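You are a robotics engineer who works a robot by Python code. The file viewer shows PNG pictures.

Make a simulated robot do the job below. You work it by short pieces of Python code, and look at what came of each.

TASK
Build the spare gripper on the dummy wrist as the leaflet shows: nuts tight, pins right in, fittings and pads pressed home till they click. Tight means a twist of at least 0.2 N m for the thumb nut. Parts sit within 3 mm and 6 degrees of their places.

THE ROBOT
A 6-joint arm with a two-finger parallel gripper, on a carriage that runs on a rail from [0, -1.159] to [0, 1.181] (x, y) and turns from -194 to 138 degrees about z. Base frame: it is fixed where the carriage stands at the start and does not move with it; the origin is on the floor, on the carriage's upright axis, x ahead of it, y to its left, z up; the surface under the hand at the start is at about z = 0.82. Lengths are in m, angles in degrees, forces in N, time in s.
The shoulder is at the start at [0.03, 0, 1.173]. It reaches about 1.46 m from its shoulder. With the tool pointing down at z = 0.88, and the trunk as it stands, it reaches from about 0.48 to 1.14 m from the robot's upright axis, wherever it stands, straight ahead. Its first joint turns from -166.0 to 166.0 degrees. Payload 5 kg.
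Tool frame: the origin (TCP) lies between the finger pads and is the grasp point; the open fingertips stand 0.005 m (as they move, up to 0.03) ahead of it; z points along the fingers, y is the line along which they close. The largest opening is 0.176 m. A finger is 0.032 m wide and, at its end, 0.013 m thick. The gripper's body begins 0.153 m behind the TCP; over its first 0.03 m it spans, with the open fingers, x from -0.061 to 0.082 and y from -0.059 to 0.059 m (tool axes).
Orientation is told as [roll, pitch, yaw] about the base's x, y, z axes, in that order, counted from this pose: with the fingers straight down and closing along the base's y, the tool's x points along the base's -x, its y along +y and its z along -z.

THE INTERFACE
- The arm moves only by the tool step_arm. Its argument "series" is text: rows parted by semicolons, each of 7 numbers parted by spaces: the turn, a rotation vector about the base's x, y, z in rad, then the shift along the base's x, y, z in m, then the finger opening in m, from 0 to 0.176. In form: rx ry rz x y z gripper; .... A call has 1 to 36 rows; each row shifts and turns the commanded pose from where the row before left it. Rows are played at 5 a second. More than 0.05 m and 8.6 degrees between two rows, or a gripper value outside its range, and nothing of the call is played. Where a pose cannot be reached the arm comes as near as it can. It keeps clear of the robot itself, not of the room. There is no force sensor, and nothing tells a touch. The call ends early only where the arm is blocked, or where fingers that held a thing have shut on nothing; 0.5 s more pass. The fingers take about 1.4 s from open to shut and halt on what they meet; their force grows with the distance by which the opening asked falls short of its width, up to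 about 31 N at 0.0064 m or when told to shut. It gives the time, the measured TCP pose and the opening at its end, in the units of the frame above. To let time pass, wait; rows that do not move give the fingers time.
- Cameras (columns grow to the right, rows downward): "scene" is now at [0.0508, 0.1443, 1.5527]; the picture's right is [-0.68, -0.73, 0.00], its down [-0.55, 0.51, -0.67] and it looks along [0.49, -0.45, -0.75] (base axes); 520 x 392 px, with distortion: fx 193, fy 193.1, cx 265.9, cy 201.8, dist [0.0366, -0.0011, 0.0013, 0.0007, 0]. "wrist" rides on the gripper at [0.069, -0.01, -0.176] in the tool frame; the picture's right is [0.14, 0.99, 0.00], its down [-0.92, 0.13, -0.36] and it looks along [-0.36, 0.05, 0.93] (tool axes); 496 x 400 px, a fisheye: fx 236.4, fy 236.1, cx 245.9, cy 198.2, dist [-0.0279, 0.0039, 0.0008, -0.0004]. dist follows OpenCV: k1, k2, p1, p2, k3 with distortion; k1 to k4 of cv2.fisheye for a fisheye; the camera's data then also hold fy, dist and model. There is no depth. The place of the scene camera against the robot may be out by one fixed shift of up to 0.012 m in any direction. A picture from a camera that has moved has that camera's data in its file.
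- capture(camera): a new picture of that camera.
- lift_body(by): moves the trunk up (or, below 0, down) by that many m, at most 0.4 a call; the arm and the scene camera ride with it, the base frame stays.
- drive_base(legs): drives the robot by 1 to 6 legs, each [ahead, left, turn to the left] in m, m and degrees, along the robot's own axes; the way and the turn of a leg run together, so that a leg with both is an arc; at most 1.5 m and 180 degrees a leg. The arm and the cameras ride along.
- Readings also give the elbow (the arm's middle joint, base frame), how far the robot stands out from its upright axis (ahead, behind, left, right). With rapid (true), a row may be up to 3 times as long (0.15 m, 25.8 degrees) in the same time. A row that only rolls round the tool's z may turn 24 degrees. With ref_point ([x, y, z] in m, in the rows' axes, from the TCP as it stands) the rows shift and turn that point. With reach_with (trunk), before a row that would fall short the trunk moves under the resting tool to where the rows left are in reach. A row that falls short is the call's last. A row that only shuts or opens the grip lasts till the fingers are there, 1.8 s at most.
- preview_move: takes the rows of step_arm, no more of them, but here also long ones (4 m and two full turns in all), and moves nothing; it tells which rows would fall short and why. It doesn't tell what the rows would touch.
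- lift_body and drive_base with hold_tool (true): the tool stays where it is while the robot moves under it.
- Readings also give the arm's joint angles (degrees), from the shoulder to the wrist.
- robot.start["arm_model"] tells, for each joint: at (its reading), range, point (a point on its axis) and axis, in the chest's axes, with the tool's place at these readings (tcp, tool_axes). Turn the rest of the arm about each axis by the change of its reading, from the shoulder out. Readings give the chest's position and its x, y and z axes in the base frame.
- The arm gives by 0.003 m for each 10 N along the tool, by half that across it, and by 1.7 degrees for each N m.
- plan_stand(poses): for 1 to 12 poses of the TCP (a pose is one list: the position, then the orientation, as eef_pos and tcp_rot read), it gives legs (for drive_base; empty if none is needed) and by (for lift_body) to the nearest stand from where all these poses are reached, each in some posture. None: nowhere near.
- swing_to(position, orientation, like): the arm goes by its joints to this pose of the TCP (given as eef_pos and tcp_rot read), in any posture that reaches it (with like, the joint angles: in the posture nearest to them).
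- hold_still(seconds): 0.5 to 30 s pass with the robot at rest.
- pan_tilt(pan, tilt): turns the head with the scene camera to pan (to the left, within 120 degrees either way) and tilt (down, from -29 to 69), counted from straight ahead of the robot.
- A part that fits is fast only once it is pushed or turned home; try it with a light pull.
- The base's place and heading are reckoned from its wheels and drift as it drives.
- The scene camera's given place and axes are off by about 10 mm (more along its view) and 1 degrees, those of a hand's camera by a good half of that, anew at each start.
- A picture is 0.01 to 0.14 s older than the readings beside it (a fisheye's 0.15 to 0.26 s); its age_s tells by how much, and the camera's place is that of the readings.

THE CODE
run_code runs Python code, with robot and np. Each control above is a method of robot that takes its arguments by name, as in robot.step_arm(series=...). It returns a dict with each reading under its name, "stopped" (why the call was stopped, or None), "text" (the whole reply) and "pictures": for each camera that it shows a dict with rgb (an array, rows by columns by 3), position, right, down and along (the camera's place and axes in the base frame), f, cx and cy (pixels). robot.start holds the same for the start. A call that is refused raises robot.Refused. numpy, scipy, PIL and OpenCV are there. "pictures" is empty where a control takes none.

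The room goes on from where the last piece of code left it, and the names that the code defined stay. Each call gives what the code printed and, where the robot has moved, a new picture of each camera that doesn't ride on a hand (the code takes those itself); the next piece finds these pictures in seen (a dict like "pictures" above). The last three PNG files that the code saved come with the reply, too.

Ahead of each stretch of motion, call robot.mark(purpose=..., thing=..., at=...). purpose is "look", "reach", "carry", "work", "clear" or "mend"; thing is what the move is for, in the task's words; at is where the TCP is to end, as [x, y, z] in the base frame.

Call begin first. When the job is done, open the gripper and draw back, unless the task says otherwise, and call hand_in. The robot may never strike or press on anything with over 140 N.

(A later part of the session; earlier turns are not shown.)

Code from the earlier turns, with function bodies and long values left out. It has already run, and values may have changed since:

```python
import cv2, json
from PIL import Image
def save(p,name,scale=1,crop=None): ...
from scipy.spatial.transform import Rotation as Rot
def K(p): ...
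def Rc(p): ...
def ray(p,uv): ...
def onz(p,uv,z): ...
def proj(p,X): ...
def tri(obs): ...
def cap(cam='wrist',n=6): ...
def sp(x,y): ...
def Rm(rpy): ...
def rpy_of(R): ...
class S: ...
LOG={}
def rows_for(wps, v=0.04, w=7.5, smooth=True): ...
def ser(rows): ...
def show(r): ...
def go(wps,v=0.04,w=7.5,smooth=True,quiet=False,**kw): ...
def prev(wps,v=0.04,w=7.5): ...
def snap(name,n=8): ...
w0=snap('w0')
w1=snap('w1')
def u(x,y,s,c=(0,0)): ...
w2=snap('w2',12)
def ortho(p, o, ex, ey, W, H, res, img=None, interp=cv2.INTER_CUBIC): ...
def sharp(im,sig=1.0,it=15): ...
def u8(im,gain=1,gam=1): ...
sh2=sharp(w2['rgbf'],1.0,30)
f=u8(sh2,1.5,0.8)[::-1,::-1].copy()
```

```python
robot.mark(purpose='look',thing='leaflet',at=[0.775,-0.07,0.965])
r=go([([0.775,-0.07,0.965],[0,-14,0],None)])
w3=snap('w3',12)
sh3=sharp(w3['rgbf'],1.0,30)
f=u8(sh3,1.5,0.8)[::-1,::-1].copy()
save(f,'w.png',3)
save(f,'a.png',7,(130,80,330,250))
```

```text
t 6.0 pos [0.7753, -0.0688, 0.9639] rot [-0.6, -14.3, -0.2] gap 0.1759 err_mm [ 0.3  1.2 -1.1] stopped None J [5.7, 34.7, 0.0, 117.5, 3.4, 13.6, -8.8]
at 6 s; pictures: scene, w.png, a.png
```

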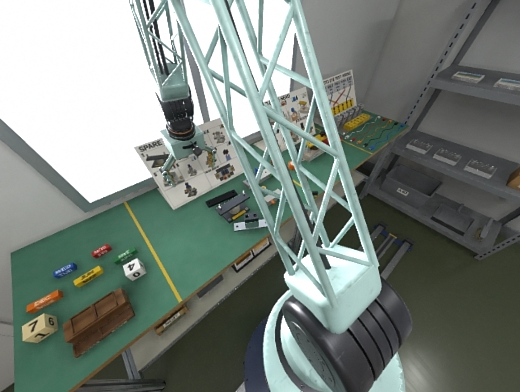

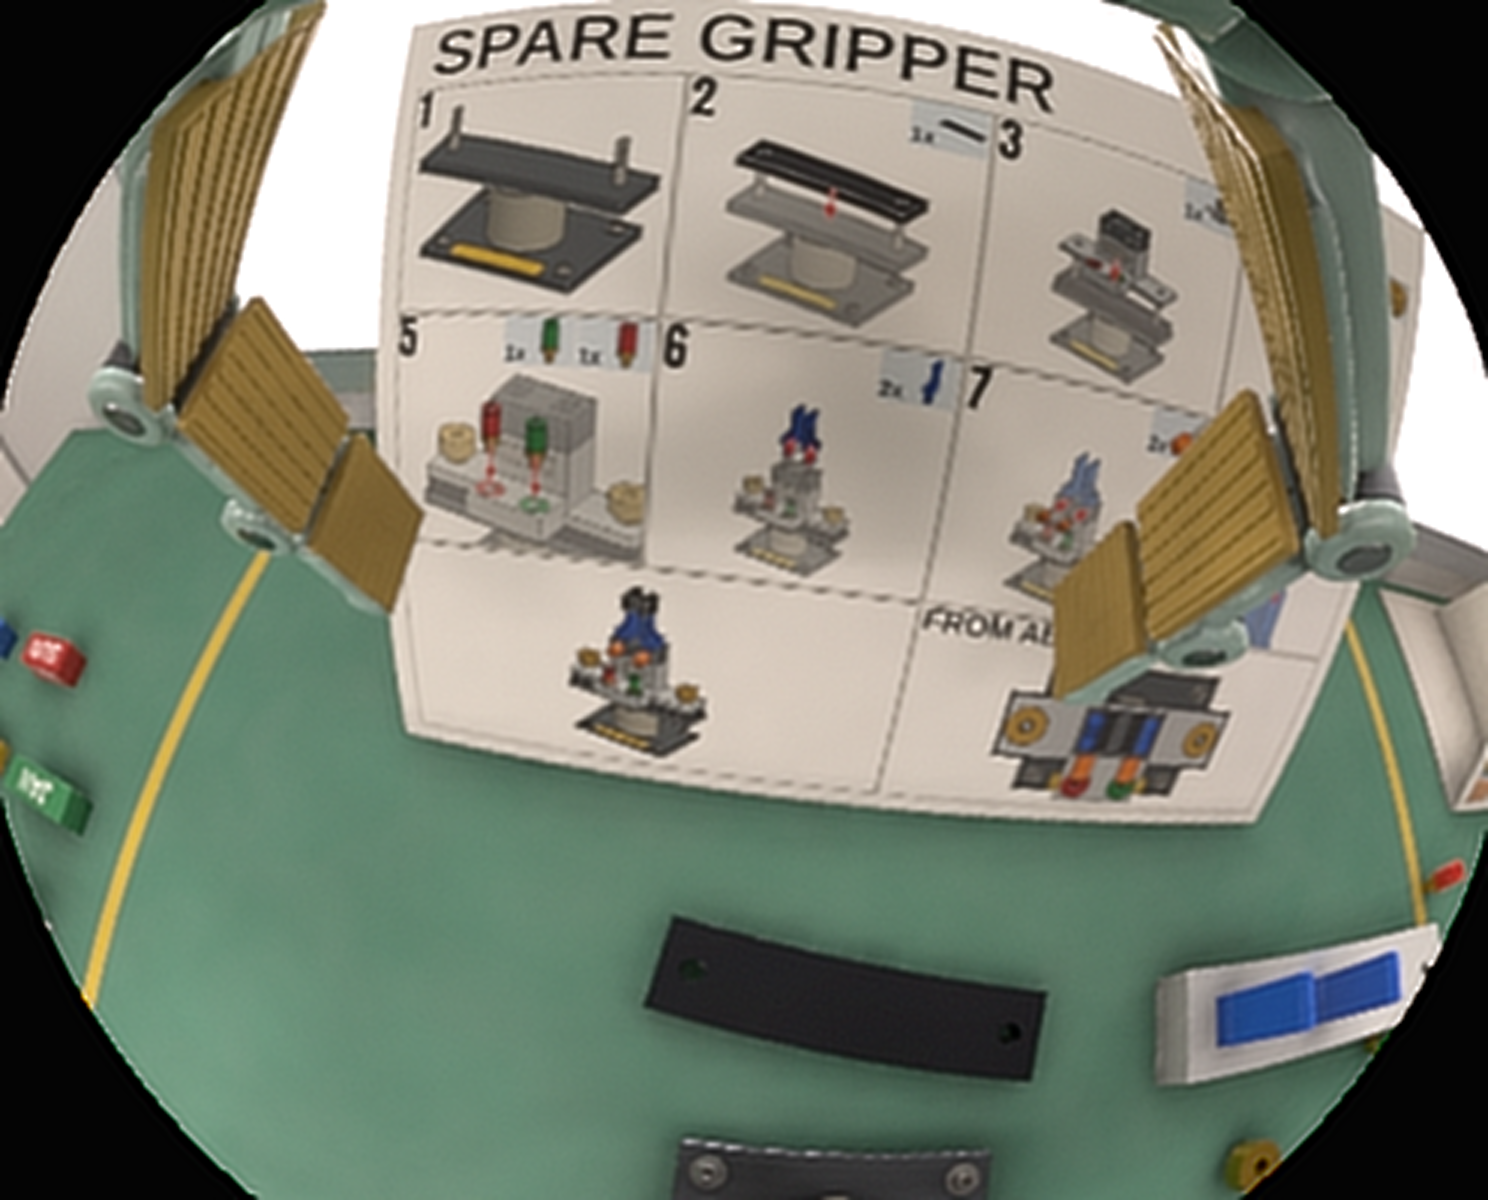

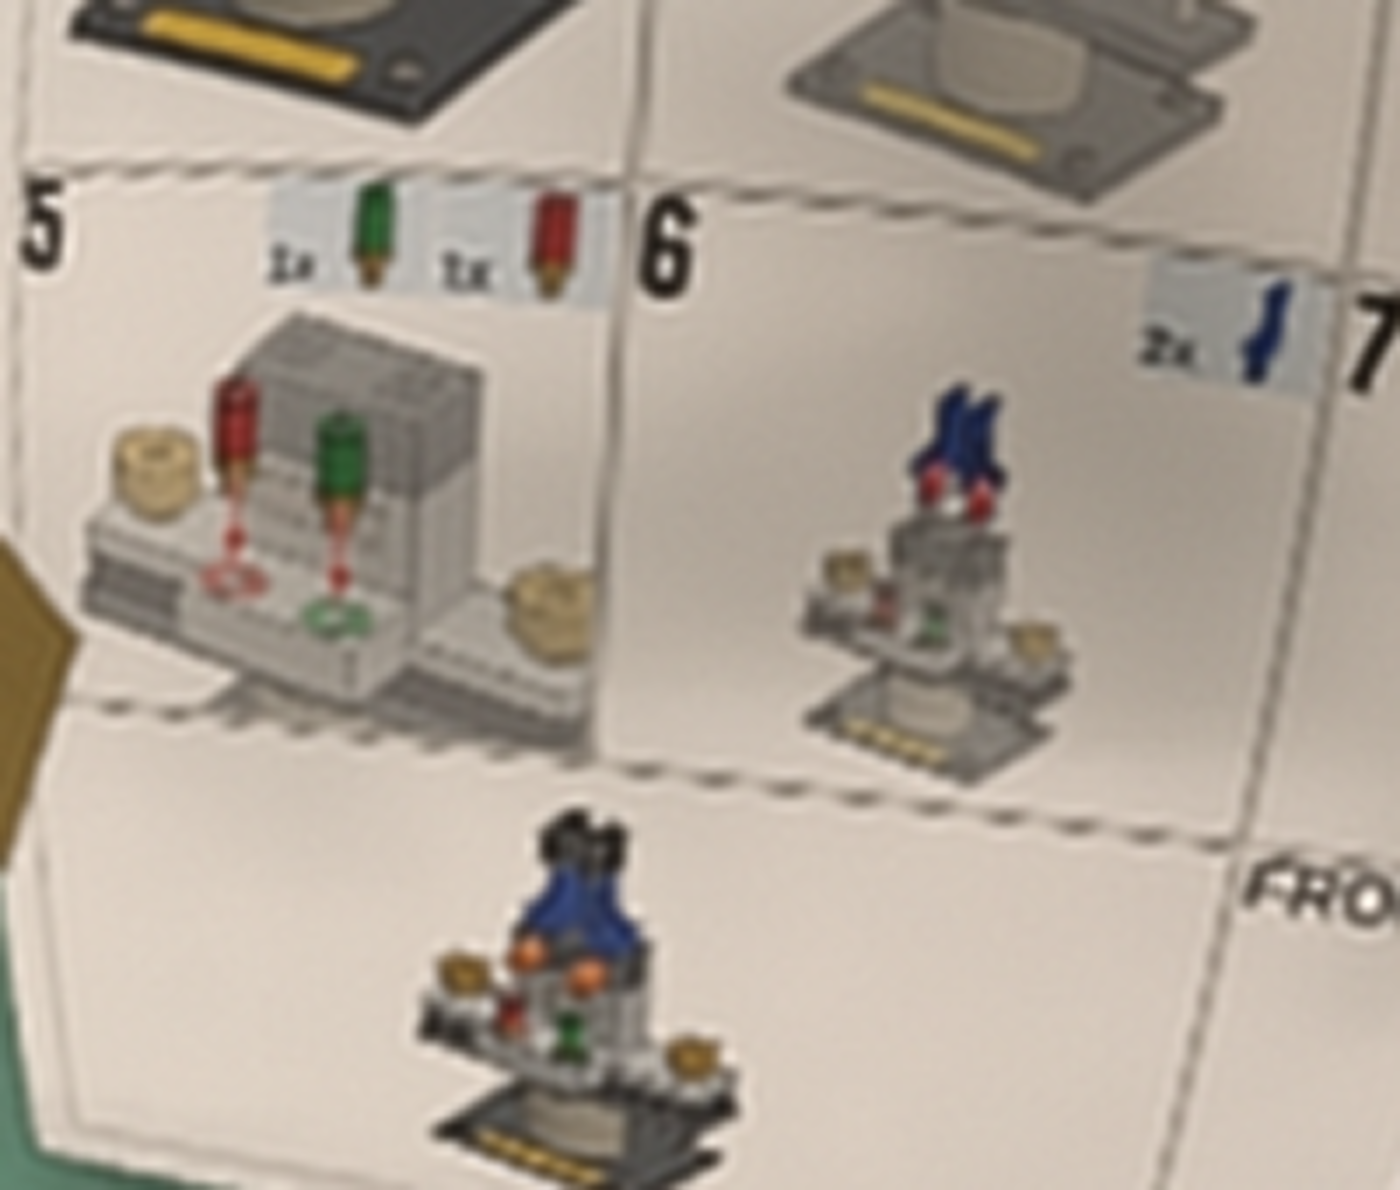

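```python
def uf(x,y,s=3): return np.array([495,399])-u(x,y,s)
for n,a,b in [('hL',(341,912),(692,968)),('hR',(624,1036),(1010,1031)),('c1',(339,862),(674,916)),('c2',(680,1003),(1046,992)),('c3',(651,1095),(1031,1081)),('c4',(301,936),(645,1004)),('s1',(326,1099),(707,1172)),('s2',(560,1180),(964,1178)),('lR',(1013,848),(1254,823)),('lL',(196,698),(408,733))]:
    print(n,tri([(w2,uf(*a)),(w3,uf(*b))]))
robot.mark(purpose='reach',thing='black plate',at=[0.68,-0.135,0.86])
r=go([([0.72,-0.10,0.985],[0,-4,25],0.12),([0.68,-0.135,0.96],[0,0,88],0.06)])
w4=snap('w4',12)
def view(p,name='w.png',s=3,crop=None,it=25,gain=1.4,gam=0.8):
    if 'sh' not in p: p['sh']=sharp(p['rgbf'],1.0,it)
    save(u8(p['sh'],gain,gam),name,s,crop)
view(w4)
```

```text
hL (array([ 0.6881, -0.0655,  0.8351]), [array([-0.3,  0.8]), array([ 0.2, -0.8])])
hR (array([ 0.6706, -0.1955,  0.8372]), [array([-0.2,  0.7]), array([ 0.1, -0.7])])
c1 (array([ 0.7092, -0.0551,  0.8341]), [array([-0.1,  0.2]), array([ 0.1, -0.3])])
c2 (array([ 0.6881, -0.2134,  0.8325]), [array([-0.1,  0.4]), array([ 0. , -0.4])])
c3 (array([ 0.6487, -0.2088,  0.8323]), [array([-0. ,  0.2]), array([ 0. , -0.2])])
c4 (array([ 0.6704, -0.0498,  0.8352]), [array([-0.2,  0.6]), array([ 0.2, -0.6])])
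s1 (array([ 0.6049, -0.083 ,  0.8341]), [array([-0. ,  0.1]), array([ 0. , -0.1])])
s2 (array([ 0.6066, -0.1824,  0.8356]), [array([-0.1,  0.4]), array([ 0. , -0.4])])
lR (array([ 0.7714, -0.3483,  0.8277]), [array([ 0.1, -0.2]), array([-0.1,  0.2])])
lL (array([0.7671, 0.084 , 0.832 ]), [array([-0. ,  0.1]), array([ 0. , -0.1])])
t 9.1 pos [0.6803, -0.1341, 0.9599] rot [0.2, -0.1, 88.2] gap 0.0599 err_mm [ 0.3  0.9 -0.1] stopped None J [11.7, 34.1, 0.0, 117.6, 0.2, 28.4, -100.1]
at 9 s; pictures: scene, w.png
```

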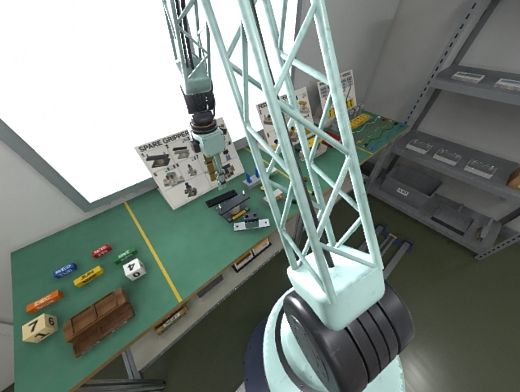

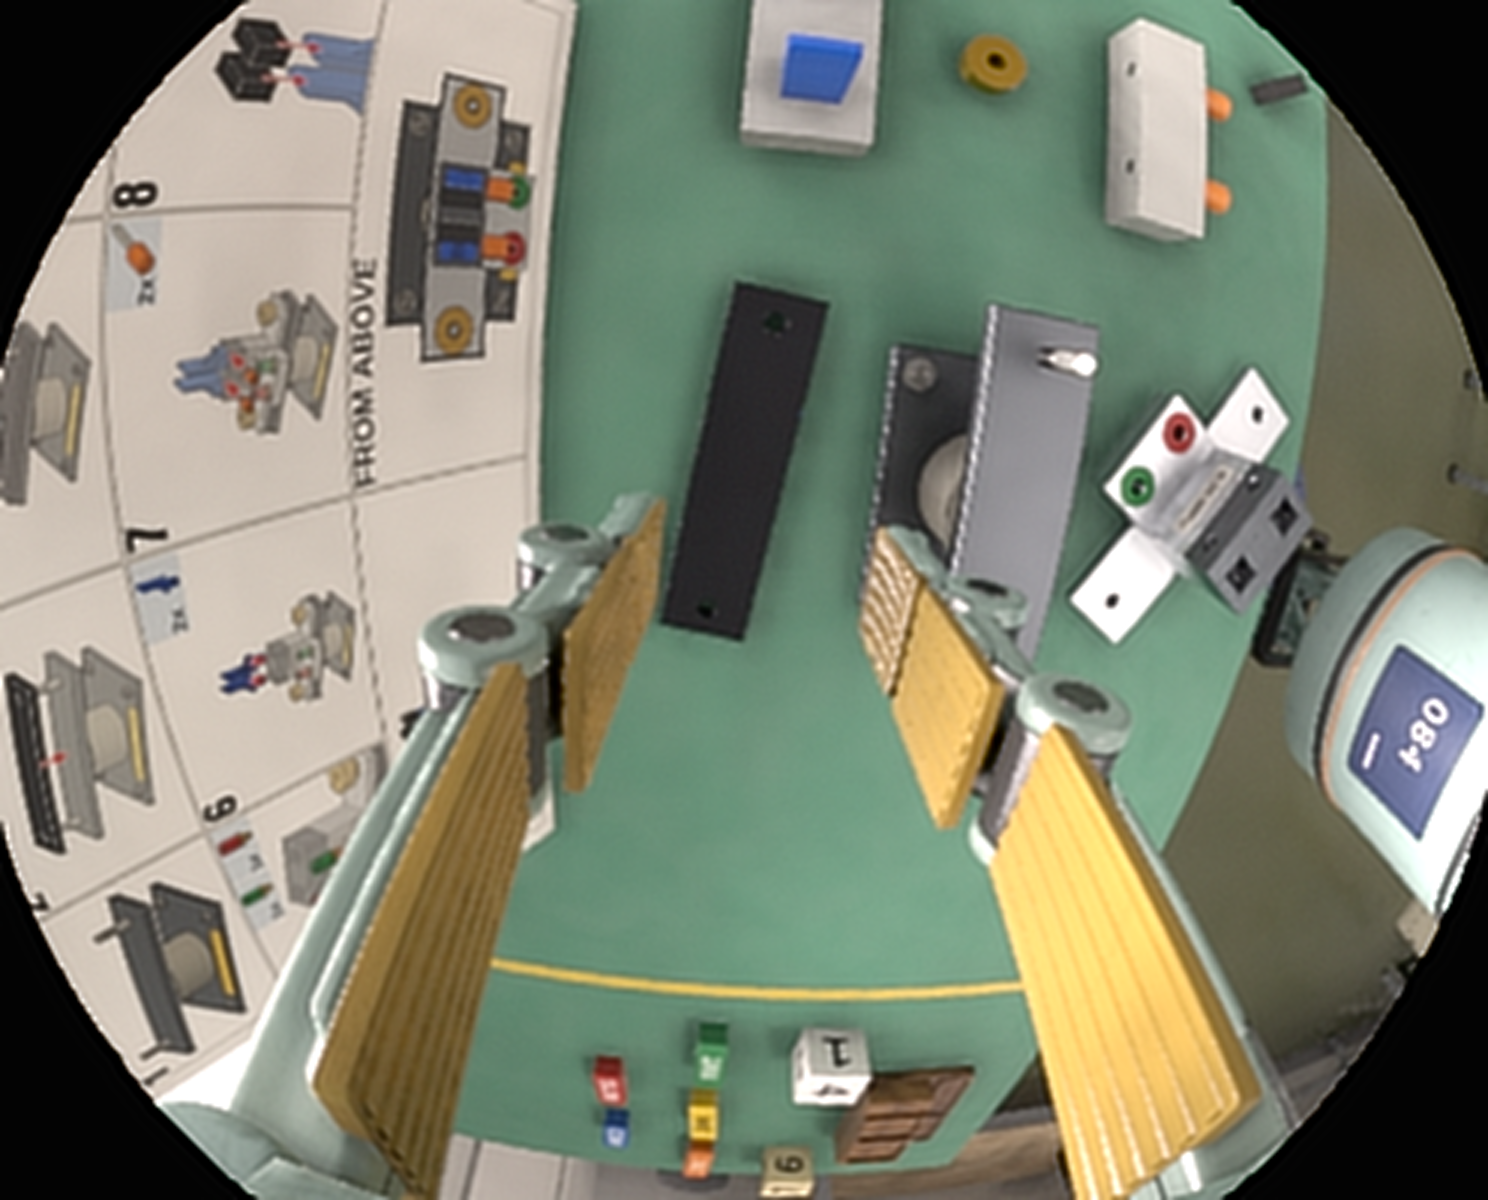

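```python
am=robot.start['arm_model']
def fk(J,chest=np.array([0,-0.0008,1.1738])):
    p=np.array(am['tcp']);R=np.array(am['tool_axes']).T
    for i in range(6,-1,-1):
        a=np.array(am['axis'][i])
        if np.linalg.norm(a)<.5: continue
        Q=Rot.from_rotvec(a/np.linalg.norm(a)*np.radians(J[i]-am['at'][i])).as_matrix(); o=np.array(am['point'][i])
        p=Q@(p-o)+o;R=Q@R
    return p+chest,R
for k,p in LOG.items():
    R=Rm(p['rpy'])
    t=R.T@(p['position']-p['tcp']); Q=R.T@Rc(p)
    if k=='w0': Q0=Q
    f,fr=fk(p['J'])
    print(k,t*1000,np.degrees(Rot.from_matrix(Q@Q0.T).as_rotvec()).round(2),'fk-read',((f-p['tcp'])*1000).round(1),(rpy_of(fr)-p['rpy']).round(2))
print(Q0)
view(w4,'a.png',8,(160,150,345,290))
view(w3,'b.png',10,(70,150,170,280))
view(w3,'c.png',10,(340,180,450,310))
```

```text
w0 [  68.5     -10.2094 -177.2825] [-0. -0.  0.] fk-read [ 0.9 -0.2  0.4] [ 0.1 -0.  -0. ]
w1 [  69.3236   -9.1562 -178.894 ] [ 0.07 -0.04 -0.05] fk-read [0.1 0.6 0.6] [0.05 0.01 0.08]
w2 [  68.6835  -11.0737 -176.2686] [ 0.17  0.14 -0.06] fk-read [ 0.9 -0.6  1.1] [-0.04  0.    0.06]
w3 [  70.3045  -11.9627 -178.5866] [ 0.09  0.01 -0.03] fk-read [-0.7 -1.6  0.5] [0.   0.07 0.17]
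w4 [  68.3946   -9.948  -176.2554] [0.17 0.04 0.  ] fk-read [-0.4 -0.8  0.7] [-0.12 -0.01  0.02]
[[ 0.138  -0.9231 -0.3589]
 [ 0.9904  0.1278  0.0523]
 [-0.0024 -0.3626  0.9319]]
at 9 s; pictures: a.png, b.png, c.png
```

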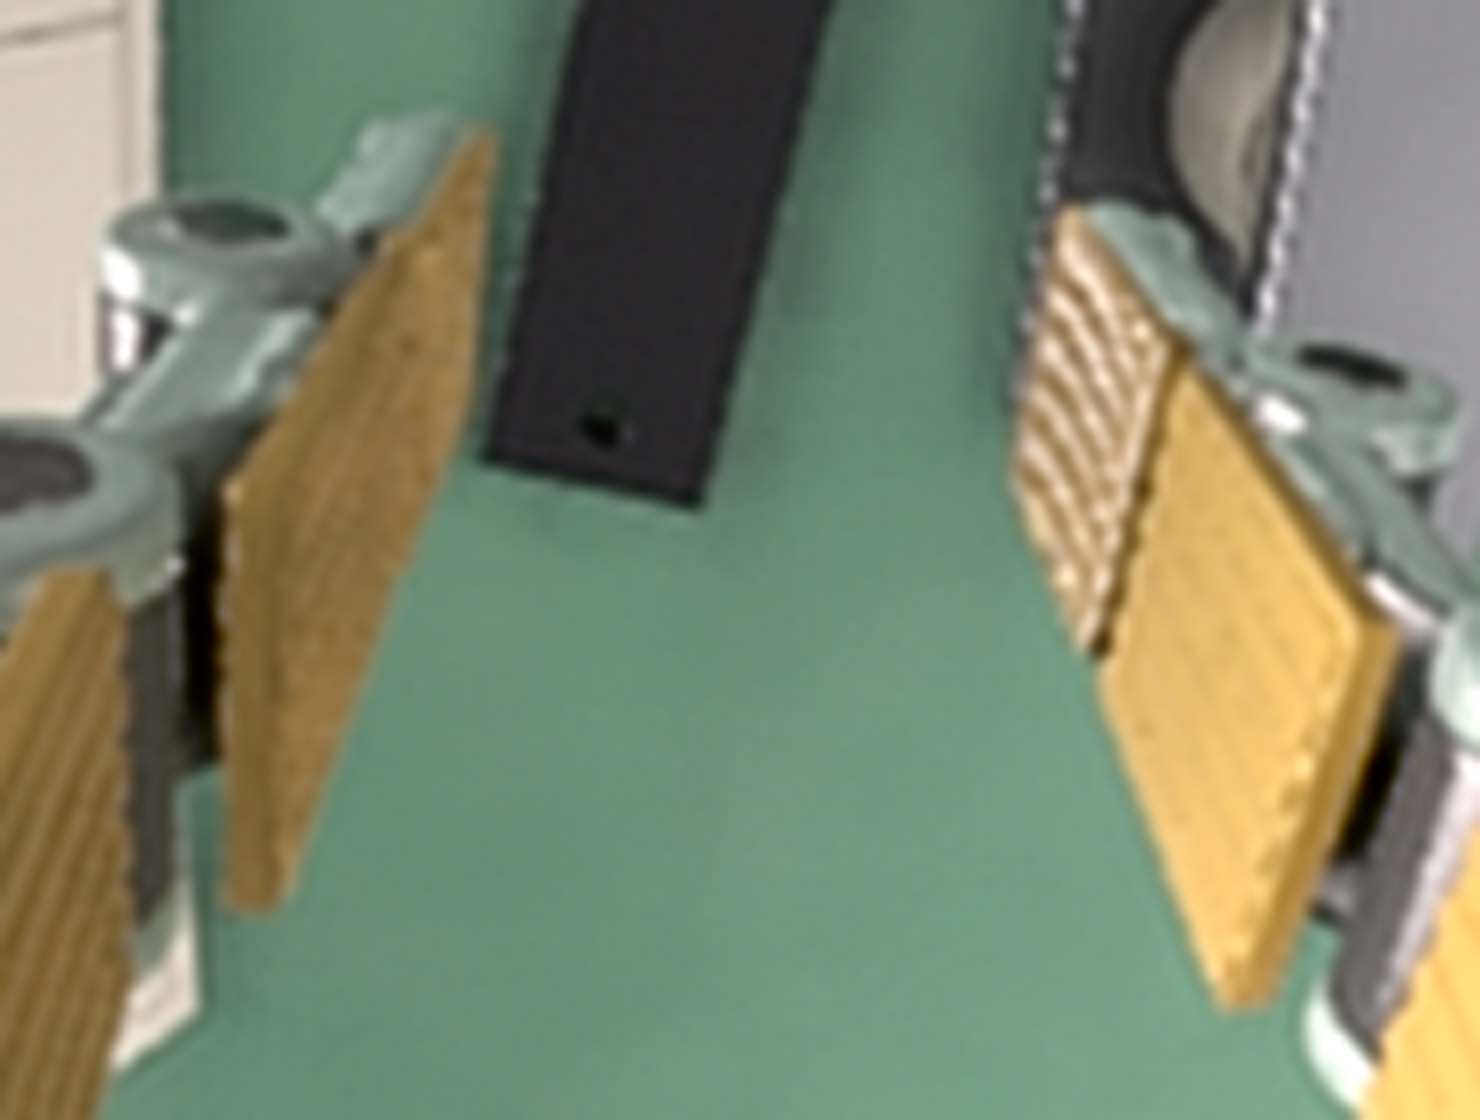

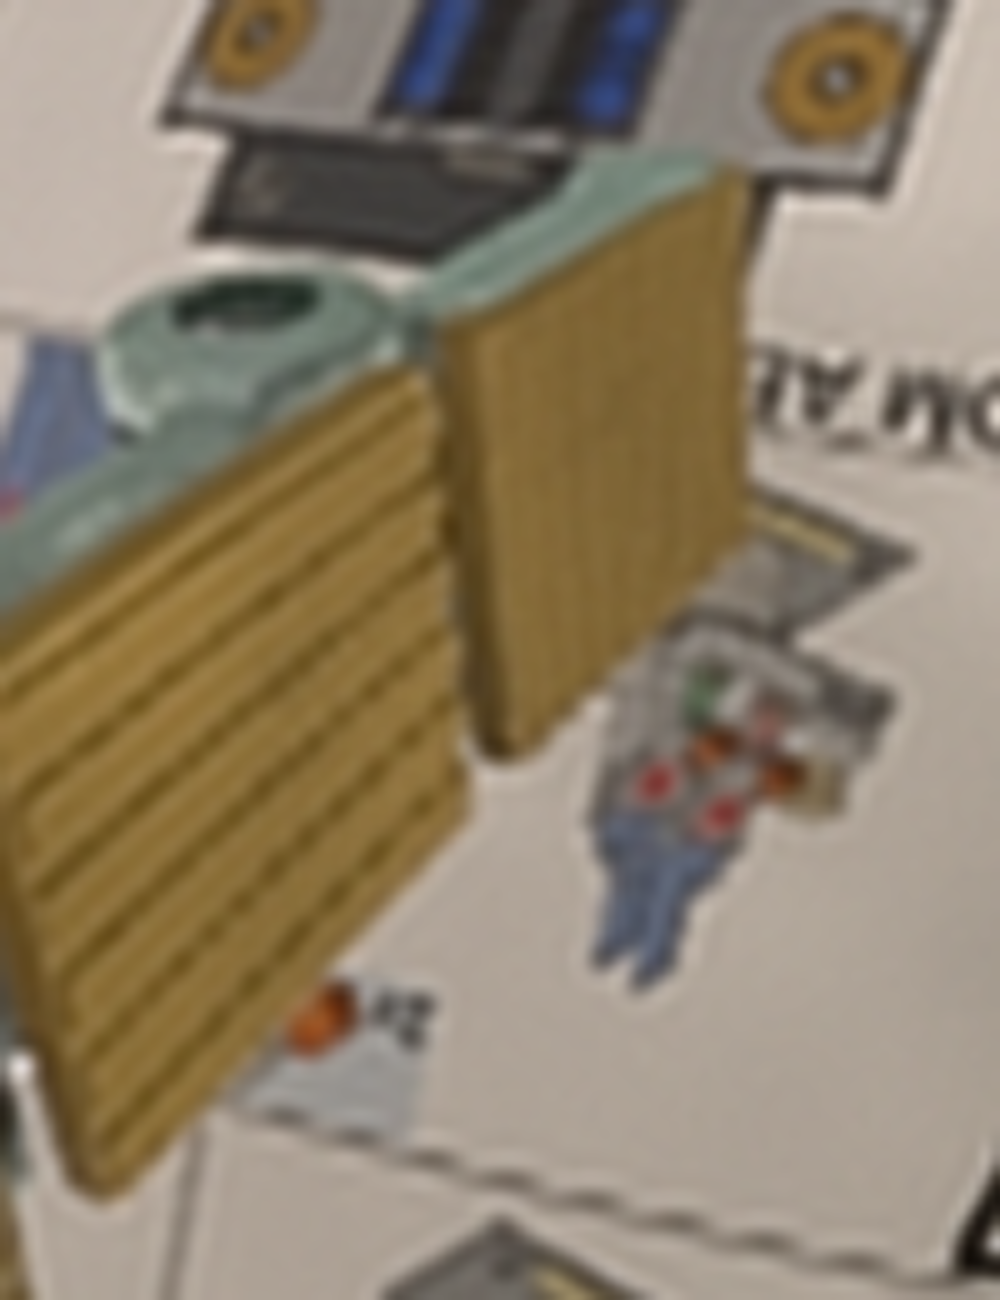

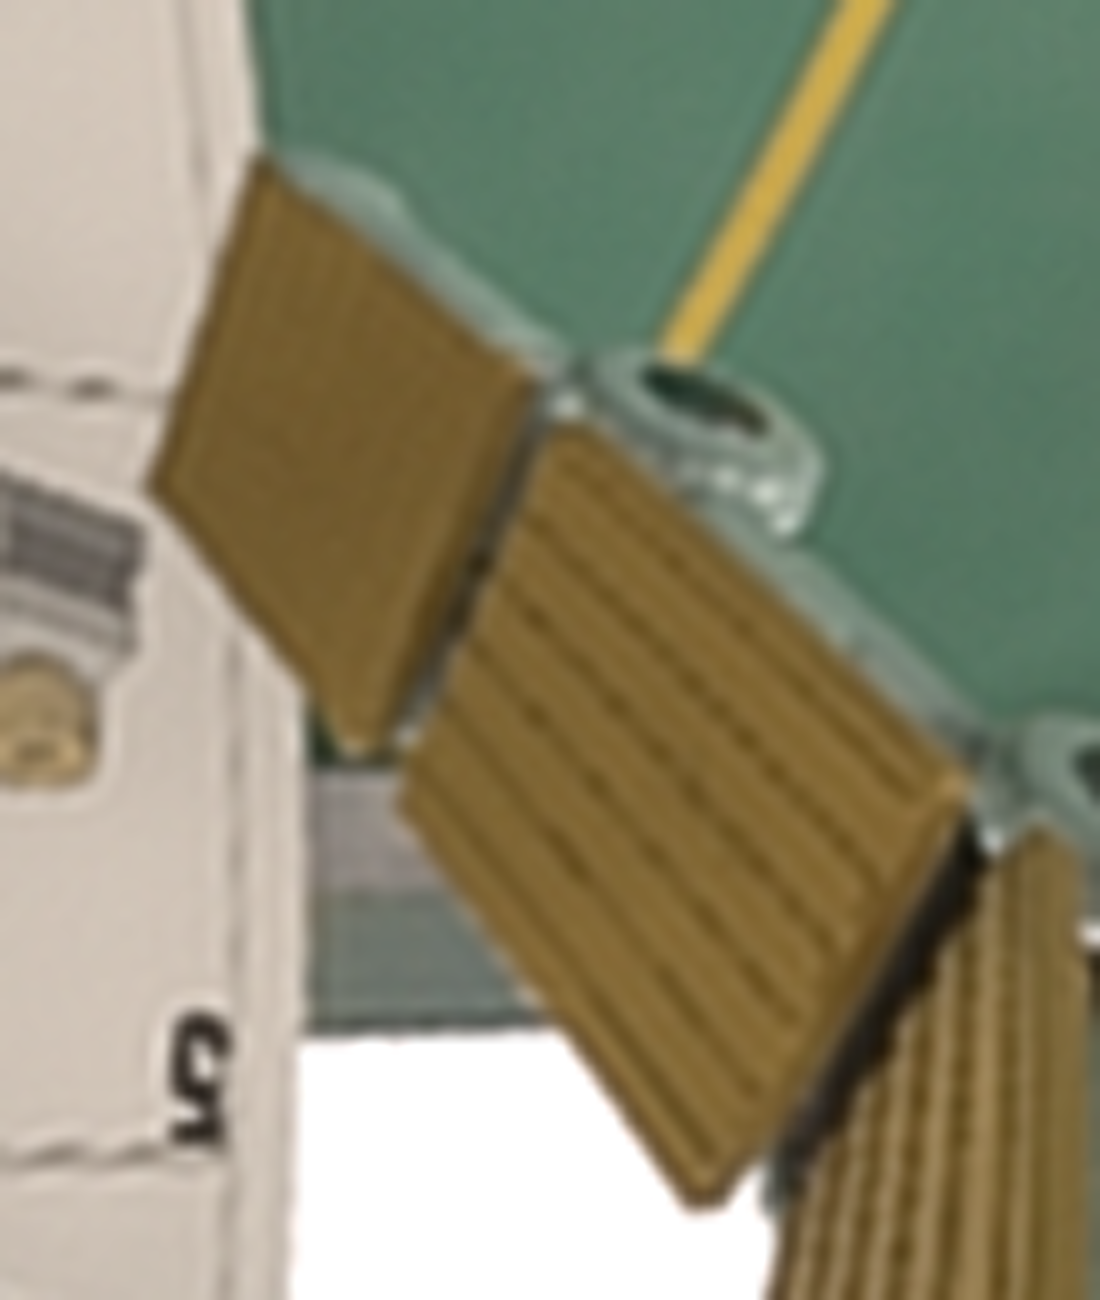

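```python
from scipy.optimize import least_squares
Tn=np.array([0.069,-0.0102,-0.1765])
Qn=Rot.from_matrix(np.array([Rm(p['rpy']).T@Rc(p) for p in LOG.values()])).mean().as_matrix()
def prior(p):
    if 'rawpos' not in p: p['rawpos']=np.array(p['position']); p['rawR']=Rot.from_matrix(Rc(p)).as_matrix()
    R1=Rm(p['rpy']);R2=p['rawR']@Qn.T; f,R3=fk(p['J'])
    R=Rot.from_matrix(np.array([R1,R2,R3])).mean().as_matrix()
    P=np.array([p['tcp'],p['rawpos']-R@Tn,f])
    p['P0']=P.mean(0);p['R0']=R; p['P3']=P
    return p['P0'],R
M=dict(T=Tn.copy(),Q=Qn.copy())
def setpose(p,P=None,R=None):
    if P is None: P,R=prior(p)
    p['P']=P;p['R']=R
    p['position']=P+R@M['T']; C=R@M['Q']; p['right'],p['down'],p['along']=C[:,0],C[:,1],C[:,2]
for p in LOG.values(): setpose(p)
for p in LOG.values():
    if 'sh' not in p: p['sh']=sharp(p['rgbf'],1.0,25)
tr=tri([(w2,uf(1150,123)),(w3,uf(1424,234))]);print(tr)
lo=np.array([0.769,-0.132,0.83]); up=tr[0]-np.array([0.7714,-0.3483,0.8277]); print(np.linalg.norm(up)); up[1]=0; up/=np.linalg.norm(up)
oc=lo+up*0.15; ex=np.array([0,-1.,0]); ey=-up
ims={k:ortho(LOG[k],oc,ex,ey,0.46,0.32,0.0005) for k in ['w0','w1','w2','w3','w4']}
Image.fromarray(u8(np.vstack([np.hstack([ims['w1'],ims['w2']]),np.hstack([ims['w3'],ims['w4']])]),1.4)).save('a.png')
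```

```text
(array([ 0.9323, -0.3483,  1.0933]), [array([ 0.6, -1.9]), array([-0.8,  1.4])])
0.3105262659784183
at 9 s; pictures: a.png
```

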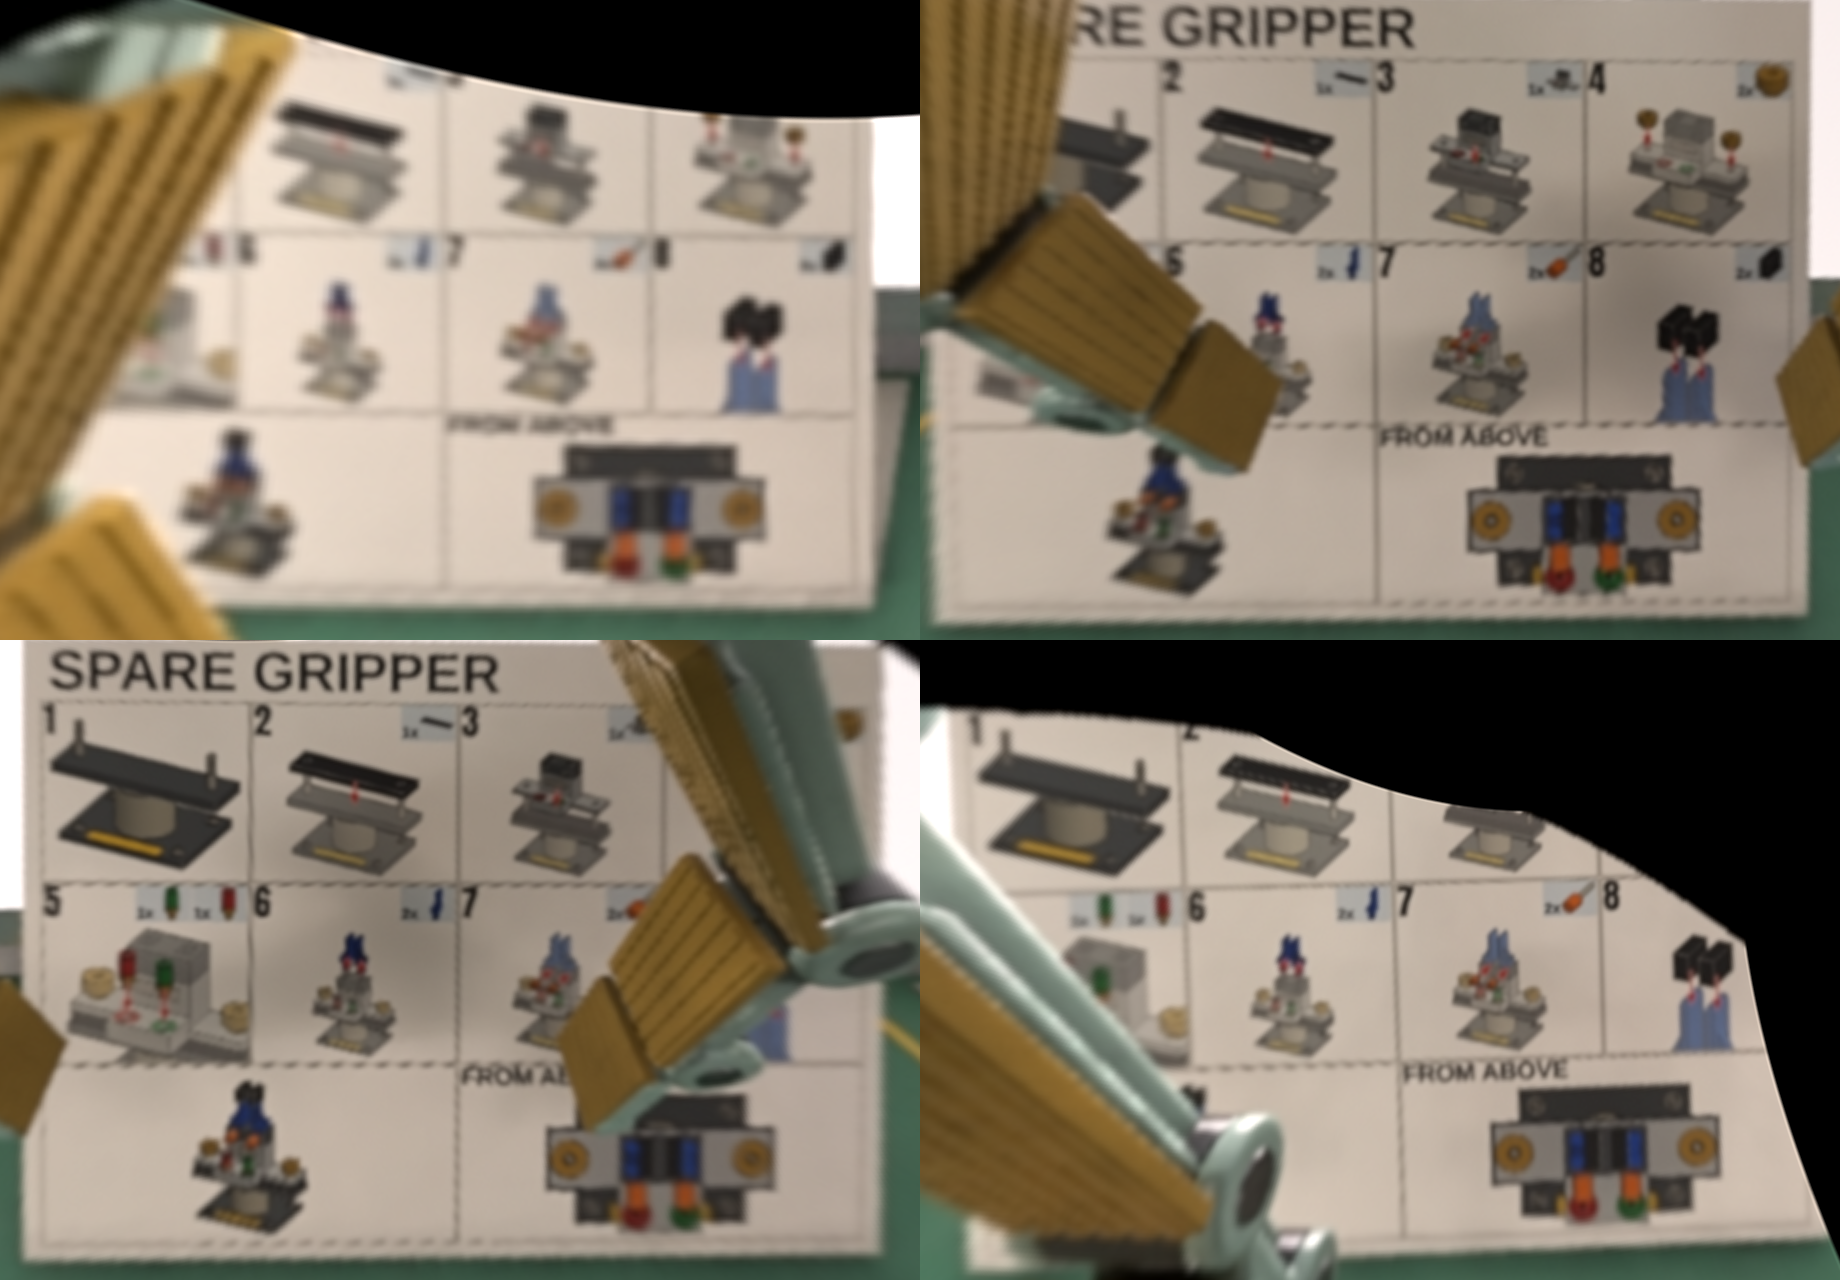

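```python
def gray(im): return cv2.cvtColor(im.astype(np.float32),cv2.COLOR_RGB2GRAY)
def match(A,B,x,y,h=24,sr=45):
    t=A[y-h:y+h+1,x-h:x+h+1]
    x0=max(x-h-sr,0);y0=max(y-h-sr,0)
    c=cv2.matchTemplate(B[y0:y+h+sr+1,x0:x+h+sr+1],t,cv2.TM_CCOEFF_NORMED)
    _,m,_,(i,j)=cv2.minMaxLoc(c)
    if i in(0,c.shape[1]-1) or j in (0,c.shape[0]-1): return None,0
    dx=(c[j,i-1]-c[j,i+1])/(2*(c[j,i-1]-2*m+c[j,i+1])); dy=(c[j-1,i]-c[j+1,i])/(2*(c[j-1,i]-2*m+c[j+1,i]))
    return (x0+i+dx+h,y0+j+dy+h),m
OBS={}  # name -> {view:(uv,sigma)}
def add(n,k,uv,sg=0.5): OBS.setdefault(n,{})[k]=(np.array(uv,float),sg)
G={k:gray(v) for k,v in ims.items()}
def o2uv(k,x,y): return proj(LOG[k],oc+ex*(x-460+.5)*.0005+ey*(y-320+.5)*.0005)[0]
feat=[('w2',x-920,y) for x,y in [(1175,80),(1385,80),(1598,80),(1765,80),(1345,262),(1388,262),(1560,265),(1598,262),(1768,262),(1688,330),(1690,395),(1480,320),(1475,385),(1490,520),(1678,520),(1585,570),(1510,470),(1660,470),(1420,438),(1520,438),(1480,210),(1690,210),(1225,130),(1315,150),(1270,215),(1480,130),(1650,130),(1200,570)]]+[('w3',x,y-640) for x,y in [(80,750),(215,775),(90,835),(195,845),(168,905),(240,903),(352,955),(352,1025),(130,975),(165,985),(232,1015),(215,1155),(290,1170)]]
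for i,(k,x,y) in enumerate(feat):
    add('L%d'%i,k,o2uv(k,x,y),0.25)
    for k2 in G:
        if k2==k: continue
        xy,m=match(G[k] if k2 not in('w0','w1') else cv2.GaussianBlur(G[k],(0,0),3),G[k2],x,y)
        if m>0.93: add('L%d'%i,k2,o2uv(k2,*xy),0.25)
print({k:list(v) for k,v in OBS.items()})
for n,a,b in [('nut1',(684,474),(725,495)),('nut2',(519,373),(397,301)),('hole1',(567,524),(508,581)),('hole2',(603,526),(575,590)),('bodyhole',(808,359),(952,281)),('redport',(807,407),(966,373))]:
    add(n,'w0',u(*a,2));add(n,'w1',u(*b,2.5))
for n,a,b,c in [('hL',(341,912),(692,968),(707,610)),('hR',(624,1036),(1010,1031),(776,322)),('s1',(326,1099),(707,1172),None),('s2',(560,1180),(964,1178),(919,374))]:
    add(n,'w2',uf(*a));add(n,'w3',uf(*b))
    if c: add(n,'w4',u(*c,3))
add('hole1','w2',uf(1264,1041));add('hole2','w2',uf(1186,1056));add('nut1','w4',u(996,61,3));add('nut1','w3',uf(1262,1164));add('bodyhole','w4',u(1257,414,3));add('redport','w4',u(1179,433,3));add('greenport','w4',u(1137,486,3));add('greenport','w1',u(991,407,2.5))
def projc(Xc,intr):
    r=np.hypot(Xc[:,0],Xc[:,1]);th=np.arctan2(r,Xc[:,2]);k=[-0.0279+intr[3],0.0039,0.0008,-0.0004]
    td=th*(1+k[0]*th**2+k[1]*th**4+k[2]*th**6+k[3]*th**8)/np.maximum(r,1e-9)
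    return np.c_[236.4*(1+intr[0])*td*Xc[:,0]+245.9+intr[1],236.1*(1+intr[0])*td*Xc[:,1]+198.2+intr[2]]
# finger corners: (gap, sx, sy, uv)
FO=[(0.176,1,-1,u(748,168,10,(70,150))),(0.176,-1,-1,u(750,530,10,(70,150))),(0.176,1,1,u(258,148,10,(340,180))),(0.176,-1,1,u(148,488,10,(340,180))),
    (0.06,1,-1,u(494,128,8,(160,150))),(0.06,-1,-1,u(475,400,8,(160,150))),(0.06,1,1,u(1058,208,8,(160,150))),(0.06,-1,1,u(1012,480,8,(160,150)))]
PT={}
def BA(fingers=True,free_intr=False,verbose=True):
    names=[n for n in OBS if len(OBS[n])>1]; views=sorted({k for n in names for k in OBS[n]})
    for k in views: prior(LOG[k])
    X0=np.array([tri([(LOG[k],v[0]) for k,v in OBS[n].items()])[0] for n in names])
    pi=np.array([i for i,n in enumerate(names) for k in OBS[n]]);vi=np.array([views.index(k) for n in names for k in OBS[n]])
    uv=np.array([v[0] for n in names for v in OBS[n].values()]);sg=np.array([v[1] for n in names for v in OBS[n].values()])
    P0=np.array([LOG[k]['P0'] for k in views]);Rr=np.array([LOG[k]['R0'] for k in views]);nv=len(views)
    gaps=sorted({f[0] for f in FO}); ng=len(gaps); b=12+ng
    def un(x):
        T=Tn+x[:3]*1e-3;Q=Rot.from_rotvec(np.radians(x[3:6])).as_matrix()@Qn
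        d=x[b:b+6*nv].reshape(nv,6)
        return T,Q,x[6:10]*[.01,1,1,.01],P0+d[:,:3]*1e-3,Rot.from_rotvec(np.radians(d[:,3:])).as_matrix()@Rr,X0+x[b+6*nv:].reshape(-1,3)*1e-3,d
    def res(x,parts=False):
        T,Q,intr,P,R,X,d=un(x)
        Xt=np.einsum('nij,ni->nj',R[vi],X[pi]-P[vi]); e=projc((Xt-T)@Q,intr)-uv
        F=np.array([[f[1]*(0.016+x[10]*1e-3),f[2]*(f[0]/2+x[11]*1e-3),x[12+gaps.index(f[0])]*1e-3] for f in FO]); ef=projc((F-T)@Q,intr)-np.array([f[3] for f in FO])
        if parts: return e,ef
        return np.r_[(e/sg[:,None]).ravel(),ef.ravel()/0.5*(1 if fingers else 1e-2),(d[:,:3]/0.4).ravel(),(d[:,3:]/0.06).ravel(),x[:3]/6,x[3:6]/1,x[6:10]/(np.array([1,2,2,1]) if free_intr else 1e-3),x[10]/1.5,x[11]/0.7,(x[12+ng-1]-5)/(0.7 if fingers else 1e3)]
    s=least_squares(res,np.zeros(b+6*nv+3*len(names)),loss='soft_l1',f_scale=2)
    T,Q,intr,P,R,X,d=un(s.x); e,ef=res(s.x,True)
    sd=np.sqrt(np.diag(np.linalg.pinv(s.jac.T@s.jac)))
    if verbose:
        print('cost',round(s.cost,1),'rms',np.sqrt((e**2).mean()).round(3),'mount',s.x[:6].round(2),'sd',sd[:6].round(2),'intr',s.x[6:10].round(2),'fing',s.x[10:b].round(2),gaps)
        for k,dd in list(zip(views,d))[-6:]: print(k,dd.round(2))
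        print('finger res',ef.round(1).tolist())
        print('bad',[(names[pi[i]],views[vi[i]],e[i].round(1)) for i in range(len(e)) if np.abs(e[i]).max()>1])
    M['T']=T;M['Q']=Q;M['intr']=intr
    for k,p in LOG.items():
        setintr(p)
        if k in views: setpose(p,P[views.index(k)],R[views.index(k)])
        else: setpose(p)
    PT.update(zip(names,X))
def setintr(p):
    intr=M['intr'];p['f']=236.4*(1+intr[0]);p['fy']=236.1*(1+intr[0]);p['cx']=245.9+intr[1];p['cy']=198.2+intr[2];p['dist']=np.array([-0.0279+intr[3],0.0039,0.0008,-0.0004])
BA(False,False);BA(True,False);BA(True,True)
print({k:v for k,v in PT.items() if k[0]!='L'})
```

```text
{'L0': ['w2', 'w3'], 'L1': ['w2', 'w3'], 'L2': ['w2', 'w0'], 'L3': ['w2', 'w0'], 'L4': ['w2', 'w1', 'w3', 'w4'], 'L5': ['w2', 'w1', 'w3', 'w4'], 'L6': ['w2', 'w0', 'w1', 'w4'], 'L7': ['w2', 'w0', 'w1', 'w4'], 'L8': ['w2', 'w0', 'w1'], 'L9': ['w2', 'w1', 'w4'], 'L10': ['w2', 'w1', 'w4'], 'L11': ['w2', 'w0', 'w1', 'w3', 'w4'], 'L12': ['w2', 'w1', 'w4'], 'L13': ['w2', 'w1', 'w3', 'w4'], 'L14': ['w2', 'w0', 'w1', 'w3', 'w4'], 'L15': ['w2', 'w0', 'w1', 'w3', 'w4'], 'L16': ['w2', 'w0', 'w1', 'w4'], 'L17': ['w2', 'w0', 'w1', 'w3', 'w4'], 'L18': ['w2', 'w0', 'w1', 'w4'], 'L19': ['w2', 'w1', 'w4'], 'L20': ['w2', 'w0', 'w1', 'w3', 'w4'], 'L21': ['w2', 'w0', 'w1'], 'L22': ['w2', 'w0', 'w1', 'w3', 'w4'], 'L23': ['w2', 'w0', 'w1', 'w3'], 'L24': ['w2', 'w0', 'w1', 'w3', 'w4'], 'L25': ['w2', 'w0', 'w1', 'w3'], 'L26': ['w2', 'w0'], 'L27': ['w2', 'w0', 'w1', 'w3'], 'L28': ['w3', 'w4'], 'L29': ['w3', 'w2', 'w4'], 'L30': ['w3', 'w4'], 'L31': ['w3', 'w4'], 'L32': ['w3', 'w4'], 'L33': ['w3', 'w1', 'w4'], 'L34': ['w3', 'w0', 'w1', 'w2', 'w4'], 'L35': ['w3'], 'L36': ['w3'], 'L37': ['w3'], 'L38': ['w3', 'w4'], 'L39': ['w3', 'w1', 'w2'], 'L40':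 ['w3', 'w0', 'w1', 'w2']}
cost 107.2 rms 0.271 mount [-2.5  -4.7  16.53  0.81 -0.89  0.35] sd [0.74 0.65 2.97 0.07 0.08 0.11] intr [-0. -0.  0. -0.] fing [-0.    0.   31.9   4.64] [0.06, 0.176]
w0 [ 0.08  0.22  0.36  0.12 -0.09  0.03]
w1 [-0.26 -0.72 -0.71 -0.11  0.07  0.02]
w2 [ 0.02  2.31 -0.75  0.    0.06  0.05]
w3 [ 0.21 -0.7   0.18 -0.02 -0.06  0.02]
w4 [-0.06  0.09  0.82 -0.01 -0.01 -0.72]
finger res [[2.0, -0.1], [2.4, 1.5], [0.1, 1.4], [-0.1, 1.5], [2.3, 0.0], [1.0, 0.9], [1.8, -0.4], [0.4, -0.6]]
bad [('L18', 'w0', array([ 4. , -0.3]))]
cost 122.0 rms 0.272 mount [-2.95 -3.65 16.14  0.81 -0.87  0.37] sd [0.4  0.33 0.91 0.07 0.08 0.07] intr [-0. -0.  0. -0.] fing [-0.41  0.54 30.61  4.51] [0.06, 0.176]
w0 [ 0.06  0.29  0.34  0.12 -0.08  0.04]
w1 [-0.37 -0.78 -0.7  -0.11  0.08  0.03]
w2 [-0.25  1.89 -0.79 -0.    0.07  0.06]
w3 [-0.05 -1.29  0.18 -0.03 -0.05  0.02]
w4 [ 0.78  0.23  0.9   0.01 -0.02 -0.71]
finger res [[0.3, -0.3], [0.8, 0.2], [-0.5, 1.1], [-0.4, 0.5], [0.3, 0.1], [-0.8, 0.3], [1.4, -0.1], [0.2, -1.0]]
bad [('L18', 'w0', array([ 4. , -0.3]))]
cost 119.4 rms 0.269 mount [-2.93 -3.71 15.99  1.06 -0.84  0.5 ] sd [0.56 0.38 1.09 0.19 0.15 0.11] intr [ 0.07 -1.19 -0.27 -0.17] fing [-0.4   0.54 30.51  4.44] [0.06, 0.176]
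w0 [ 0.07  0.27  0.31  0.11 -0.07  0.03]
w1 [-0.34 -0.86 -0.73 -0.13  0.1   0.01]
w2 [-0.34  1.92 -0.66 -0.02  0.05  0.08]
w3 [-0.04 -1.29  0.23 -0.01 -0.07  0.04]
w4 [ 0.89  0.29  0.73  0.01 -0.01 -0.65]
finger res [[0.3, -0.3], [0.8, 0.3], [-0.5, 1.0], [-0.3, 0.4], [0.3, 0.1], [-0.8, 0.3], [1.4, -0.2], [0.3, -1.1]]
bad [('L18', 'w0', array([ 4. , -0.3])), ('hR', 'w4', array([-0.5,  1. ]))]
{'nut1': array([ 0.5998, -0.3345,  0.8358]), 'nut2': array([ 0.5023, -0.5511,  0.8334]), 'hole1': array([ 0.6769, -0.4653,  0.8439]), 'hole2': array([ 0.6769, -0.4202,  0.8434]), 'bodyhole': array([ 0.4336, -0.2044,  0.8278]), 'redport': array([ 0.4909, -0.1853,  0.8371]), 'hL': array([ 0.6999, -0.074 ,  0.8277]), 'hR': array([ 0.6817, -0.2011,  0.8297]), 's1': array([ 0.6189, -0.0901,  0.8254]), 's2': array([ 0.6195, -0.1874,  0.8271]), 'greenport': array([ 0.5091, -0.1567,  0.837 ])}
at 9 s; pictures: none, as the robot has not moved
```

```python
import inspect
del OBS['L18']['w0']
PRI=dict(pos=0.8,rot=np.array([0.15,0.15,0.35]))
def BA(fingers=True,free_intr=False,verbose=True,only=None):
    names=[n for n in OBS if len(OBS[n])>1]; views=[k for k in LOG if any(k in OBS[n] for n in names)]
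    for k in views: prior(LOG[k])
    X0=np.array([tri([(LOG[k],v[0]) for k,v in OBS[n].items()])[0] for n in names])
    pi=np.array([i for i,n in enumerate(names) for k in OBS[n]]);vi=np.array([views.index(k) for n in names for k in OBS[n]])
    uv=np.array([v[0] for n in names for v in OBS[n].values()]);sg=np.array([v[1] for n in names for v in OBS[n].values()])
    P0=np.array([LOG[k]['P0'] for k in views]);Rr=np.array([LOG[k]['R0'] for k in views]);nv=len(views)
    gaps=sorted({f[0] for f in FO}); ng=len(gaps); b=12+ng
    def un(x):
        T=Tn+x[:3]*1e-3;Q=Rot.from_rotvec(np.radians(x[3:6])).as_matrix()@Qn
        d=x[b:b+6*nv].reshape(nv,6)
        return T,Q,x[6:10]*[.01,1,1,.01],P0+d[:,:3]*1e-3,Rot.from_rotvec(np.radians(d[:,3:])).as_matrix()@Rr,X0+x[b+6*nv:].reshape(-1,3)*1e-3,d
    def res(x,parts=False):
        T,Q,intr,P,R,X,d=un(x)
        Xt=np.einsum('nij,ni->nj',R[vi],X[pi]-P[vi]); e=projc((Xt-T)@Q,intr)-uv
        F=np.array([[f[1]*(0.016+x[10]*1e-3),f[2]*(f[0]/2+x[11]*1e-3),x[12+gaps.index(f[0])]*1e-3] for f in FO]); ef=projc((F-T)@Q,intr)-np.array([f[3] for f in FO])
        if parts: return e,ef
        return np.r_[(e/sg[:,None]).ravel(),ef.ravel()/0.6*(1 if fingers else 1e-2),(d[:,:3]/PRI['pos']).ravel(),(d[:,3:]/PRI['rot']).ravel(),x[:3]/[6,6,12],x[3:6]/1,x[6:10]/(np.array([1,2,2,1]) if free_intr else 1e-3),x[10]/1.5,x[11]/0.7,(x[12+ng-1]-5)/(0.7 if fingers else 1e3)]
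    s=least_squares(res,np.zeros(b+6*nv+3*len(names)),loss='soft_l1',f_scale=2)
    T,Q,intr,P,R,X,d=un(s.x); e,ef=res(s.x,True)
    sd=np.sqrt(np.diag(np.linalg.pinv(s.jac.T@s.jac)))
    if verbose:
        print('cost',round(s.cost,1),'rms',np.sqrt((e**2).mean()).round(3),'mount',s.x[:6].round(2),'sd',sd[:6].round(2),'intr',s.x[6:10].round(2),'fing',s.x[10:b].round(2),gaps)
        for k,dd in list(zip(views,d))[-12:]: print(k,dd.round(2))
        print('finger res',ef.round(1).tolist())
        print('bad',[(names[pi[i]],views[vi[i]],e[i].round(1)) for i in range(len(e)) if np.abs(e[i]).max()>1])
    M['T']=T;M['Q']=Q;M['intr']=intr
    for k,p in LOG.items():
        setintr(p)
        if k in views: setpose(p,P[views.index(k)],R[views.index(k)])
        else: setpose(p)
    PT.update(zip(names,X))
BA(True,False)
print({k:v for k,v in PT.items() if k[0]!='L'})
def top(p,c,z,W=0.1,H=None,res=0.0002,grid=0.01,gain=1.4,gam=0.7,marks=()):
    # top view: image up = +x, image right = -y
    H=H or W
    if 'sh' not in p: p['sh']=sharp(p['rgbf'],1.0,25)
    im=u8(ortho(p,[c[0],c[1],z],[0,-1,0],[-1,0,0],W,H,res,p['sh']),gain,gam); ny,nx=im.shape[:2]
    px=lambda y:(c[1]-y)/res+nx/2-.5; py=lambda x:(c[0]-x)/res+ny/2-.5
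    if grid:
        ov=im.copy()
        for y in np.arange(np.ceil((c[1]-W/2)/grid),np.floor((c[1]+W/2)/grid)+1)*grid:
            i=int(round(px(y)));cv2.line(ov,(i,0),(i,ny),(255,255,0),1);
        for x in np.arange(np.ceil((c[0]-H/2)/grid),np.floor((c[0]+H/2)/grid)+1)*grid:
            j=int(round(py(x)));cv2.line(ov,(0,j),(nx,j),(255,255,0),1)
        im=cv2.addWeighted(im,.75,ov,.25,0)
        for y in np.arange(np.ceil((c[1]-W/2)/grid),np.floor((c[1]+W/2)/grid)+1)*grid: cv2.putText(im,'%d'%round(y*1000),(int(px(y))-16,12),0,.38,(255,255,0),1,cv2.LINE_AA)
        for x in np.arange(np.ceil((c[0]-H/2)/grid),np.floor((c[0]+H/2)/grid)+1)*grid: cv2.putText(im,'%d'%round(x*1000),(2,int(py(x))+4),0,.38,(255,255,0),1,cv2.LINE_AA)
    for m in marks: cv2.circle(im,(int(px(m[1])*16),int(py(m[0])*16)),int(m[2]/res*16),(255,0,255),1,cv2.LINE_AA,4)
    return im
def put(ims,name,ax=1): Image.fromarray(np.concatenate(ims,ax)).save(name)
put([top(p,(0.69,-0.138),0.828,0.2,0.08,0.0002,gam=0.5) for p in (w2,w3,w4)],'a.png',0)
view(w4,'b.png',10,(280,90,440,220))
```

```text
cost 43.7 rms 0.133 mount [-3.74 -3.32 17.03  0.8  -0.74  0.53] sd [0.55 0.53 1.11 0.12 0.13 0.13] intr [-0. -0. -0. -0.] fing [-0.48  0.19 30.32  4.73] [0.06, 0.176]
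w0 [ 0.12  0.25  0.24  0.2  -0.13  0.15]
w1 [-0.34 -0.86 -0.17 -0.09  0.1   0.15]
w2 [-0.51  1.59 -0.89 -0.01  0.16  0.18]
w3 [-0.39 -1.53  0.02 -0.09 -0.16  0.1 ]
w4 [ 1.46  0.51  0.78  0.01 -0.04 -0.85]
finger res [[0.1, -0.2], [0.6, 0.4], [-0.4, 0.7], [-0.2, 0.1], [0.3, 0.2], [-0.7, 0.5], [1.1, -0.3], [0.0, -1.1]]
bad []
{'nut1': array([ 0.5999, -0.334 ,  0.8352]), 'nut2': array([ 0.5022, -0.5507,  0.8333]), 'hole1': array([ 0.6771, -0.4651,  0.8431]), 'hole2': array([ 0.6771, -0.42  ,  0.8428]), 'bodyhole': array([ 0.4334, -0.2029,  0.8257]), 'redport': array([ 0.491 , -0.184 ,  0.8354]), 'hL': array([ 0.7003, -0.0741,  0.8268]), 'hR': array([ 0.6819, -0.2012,  0.829 ]), 's1': array([ 0.6193, -0.0904,  0.8245]), 's2': array([ 0.6198, -0.1874,  0.8264]), 'greenport': array([ 0.5091, -0.1553,  0.8351])}
at 9 s; pictures: a.png, b.png
```

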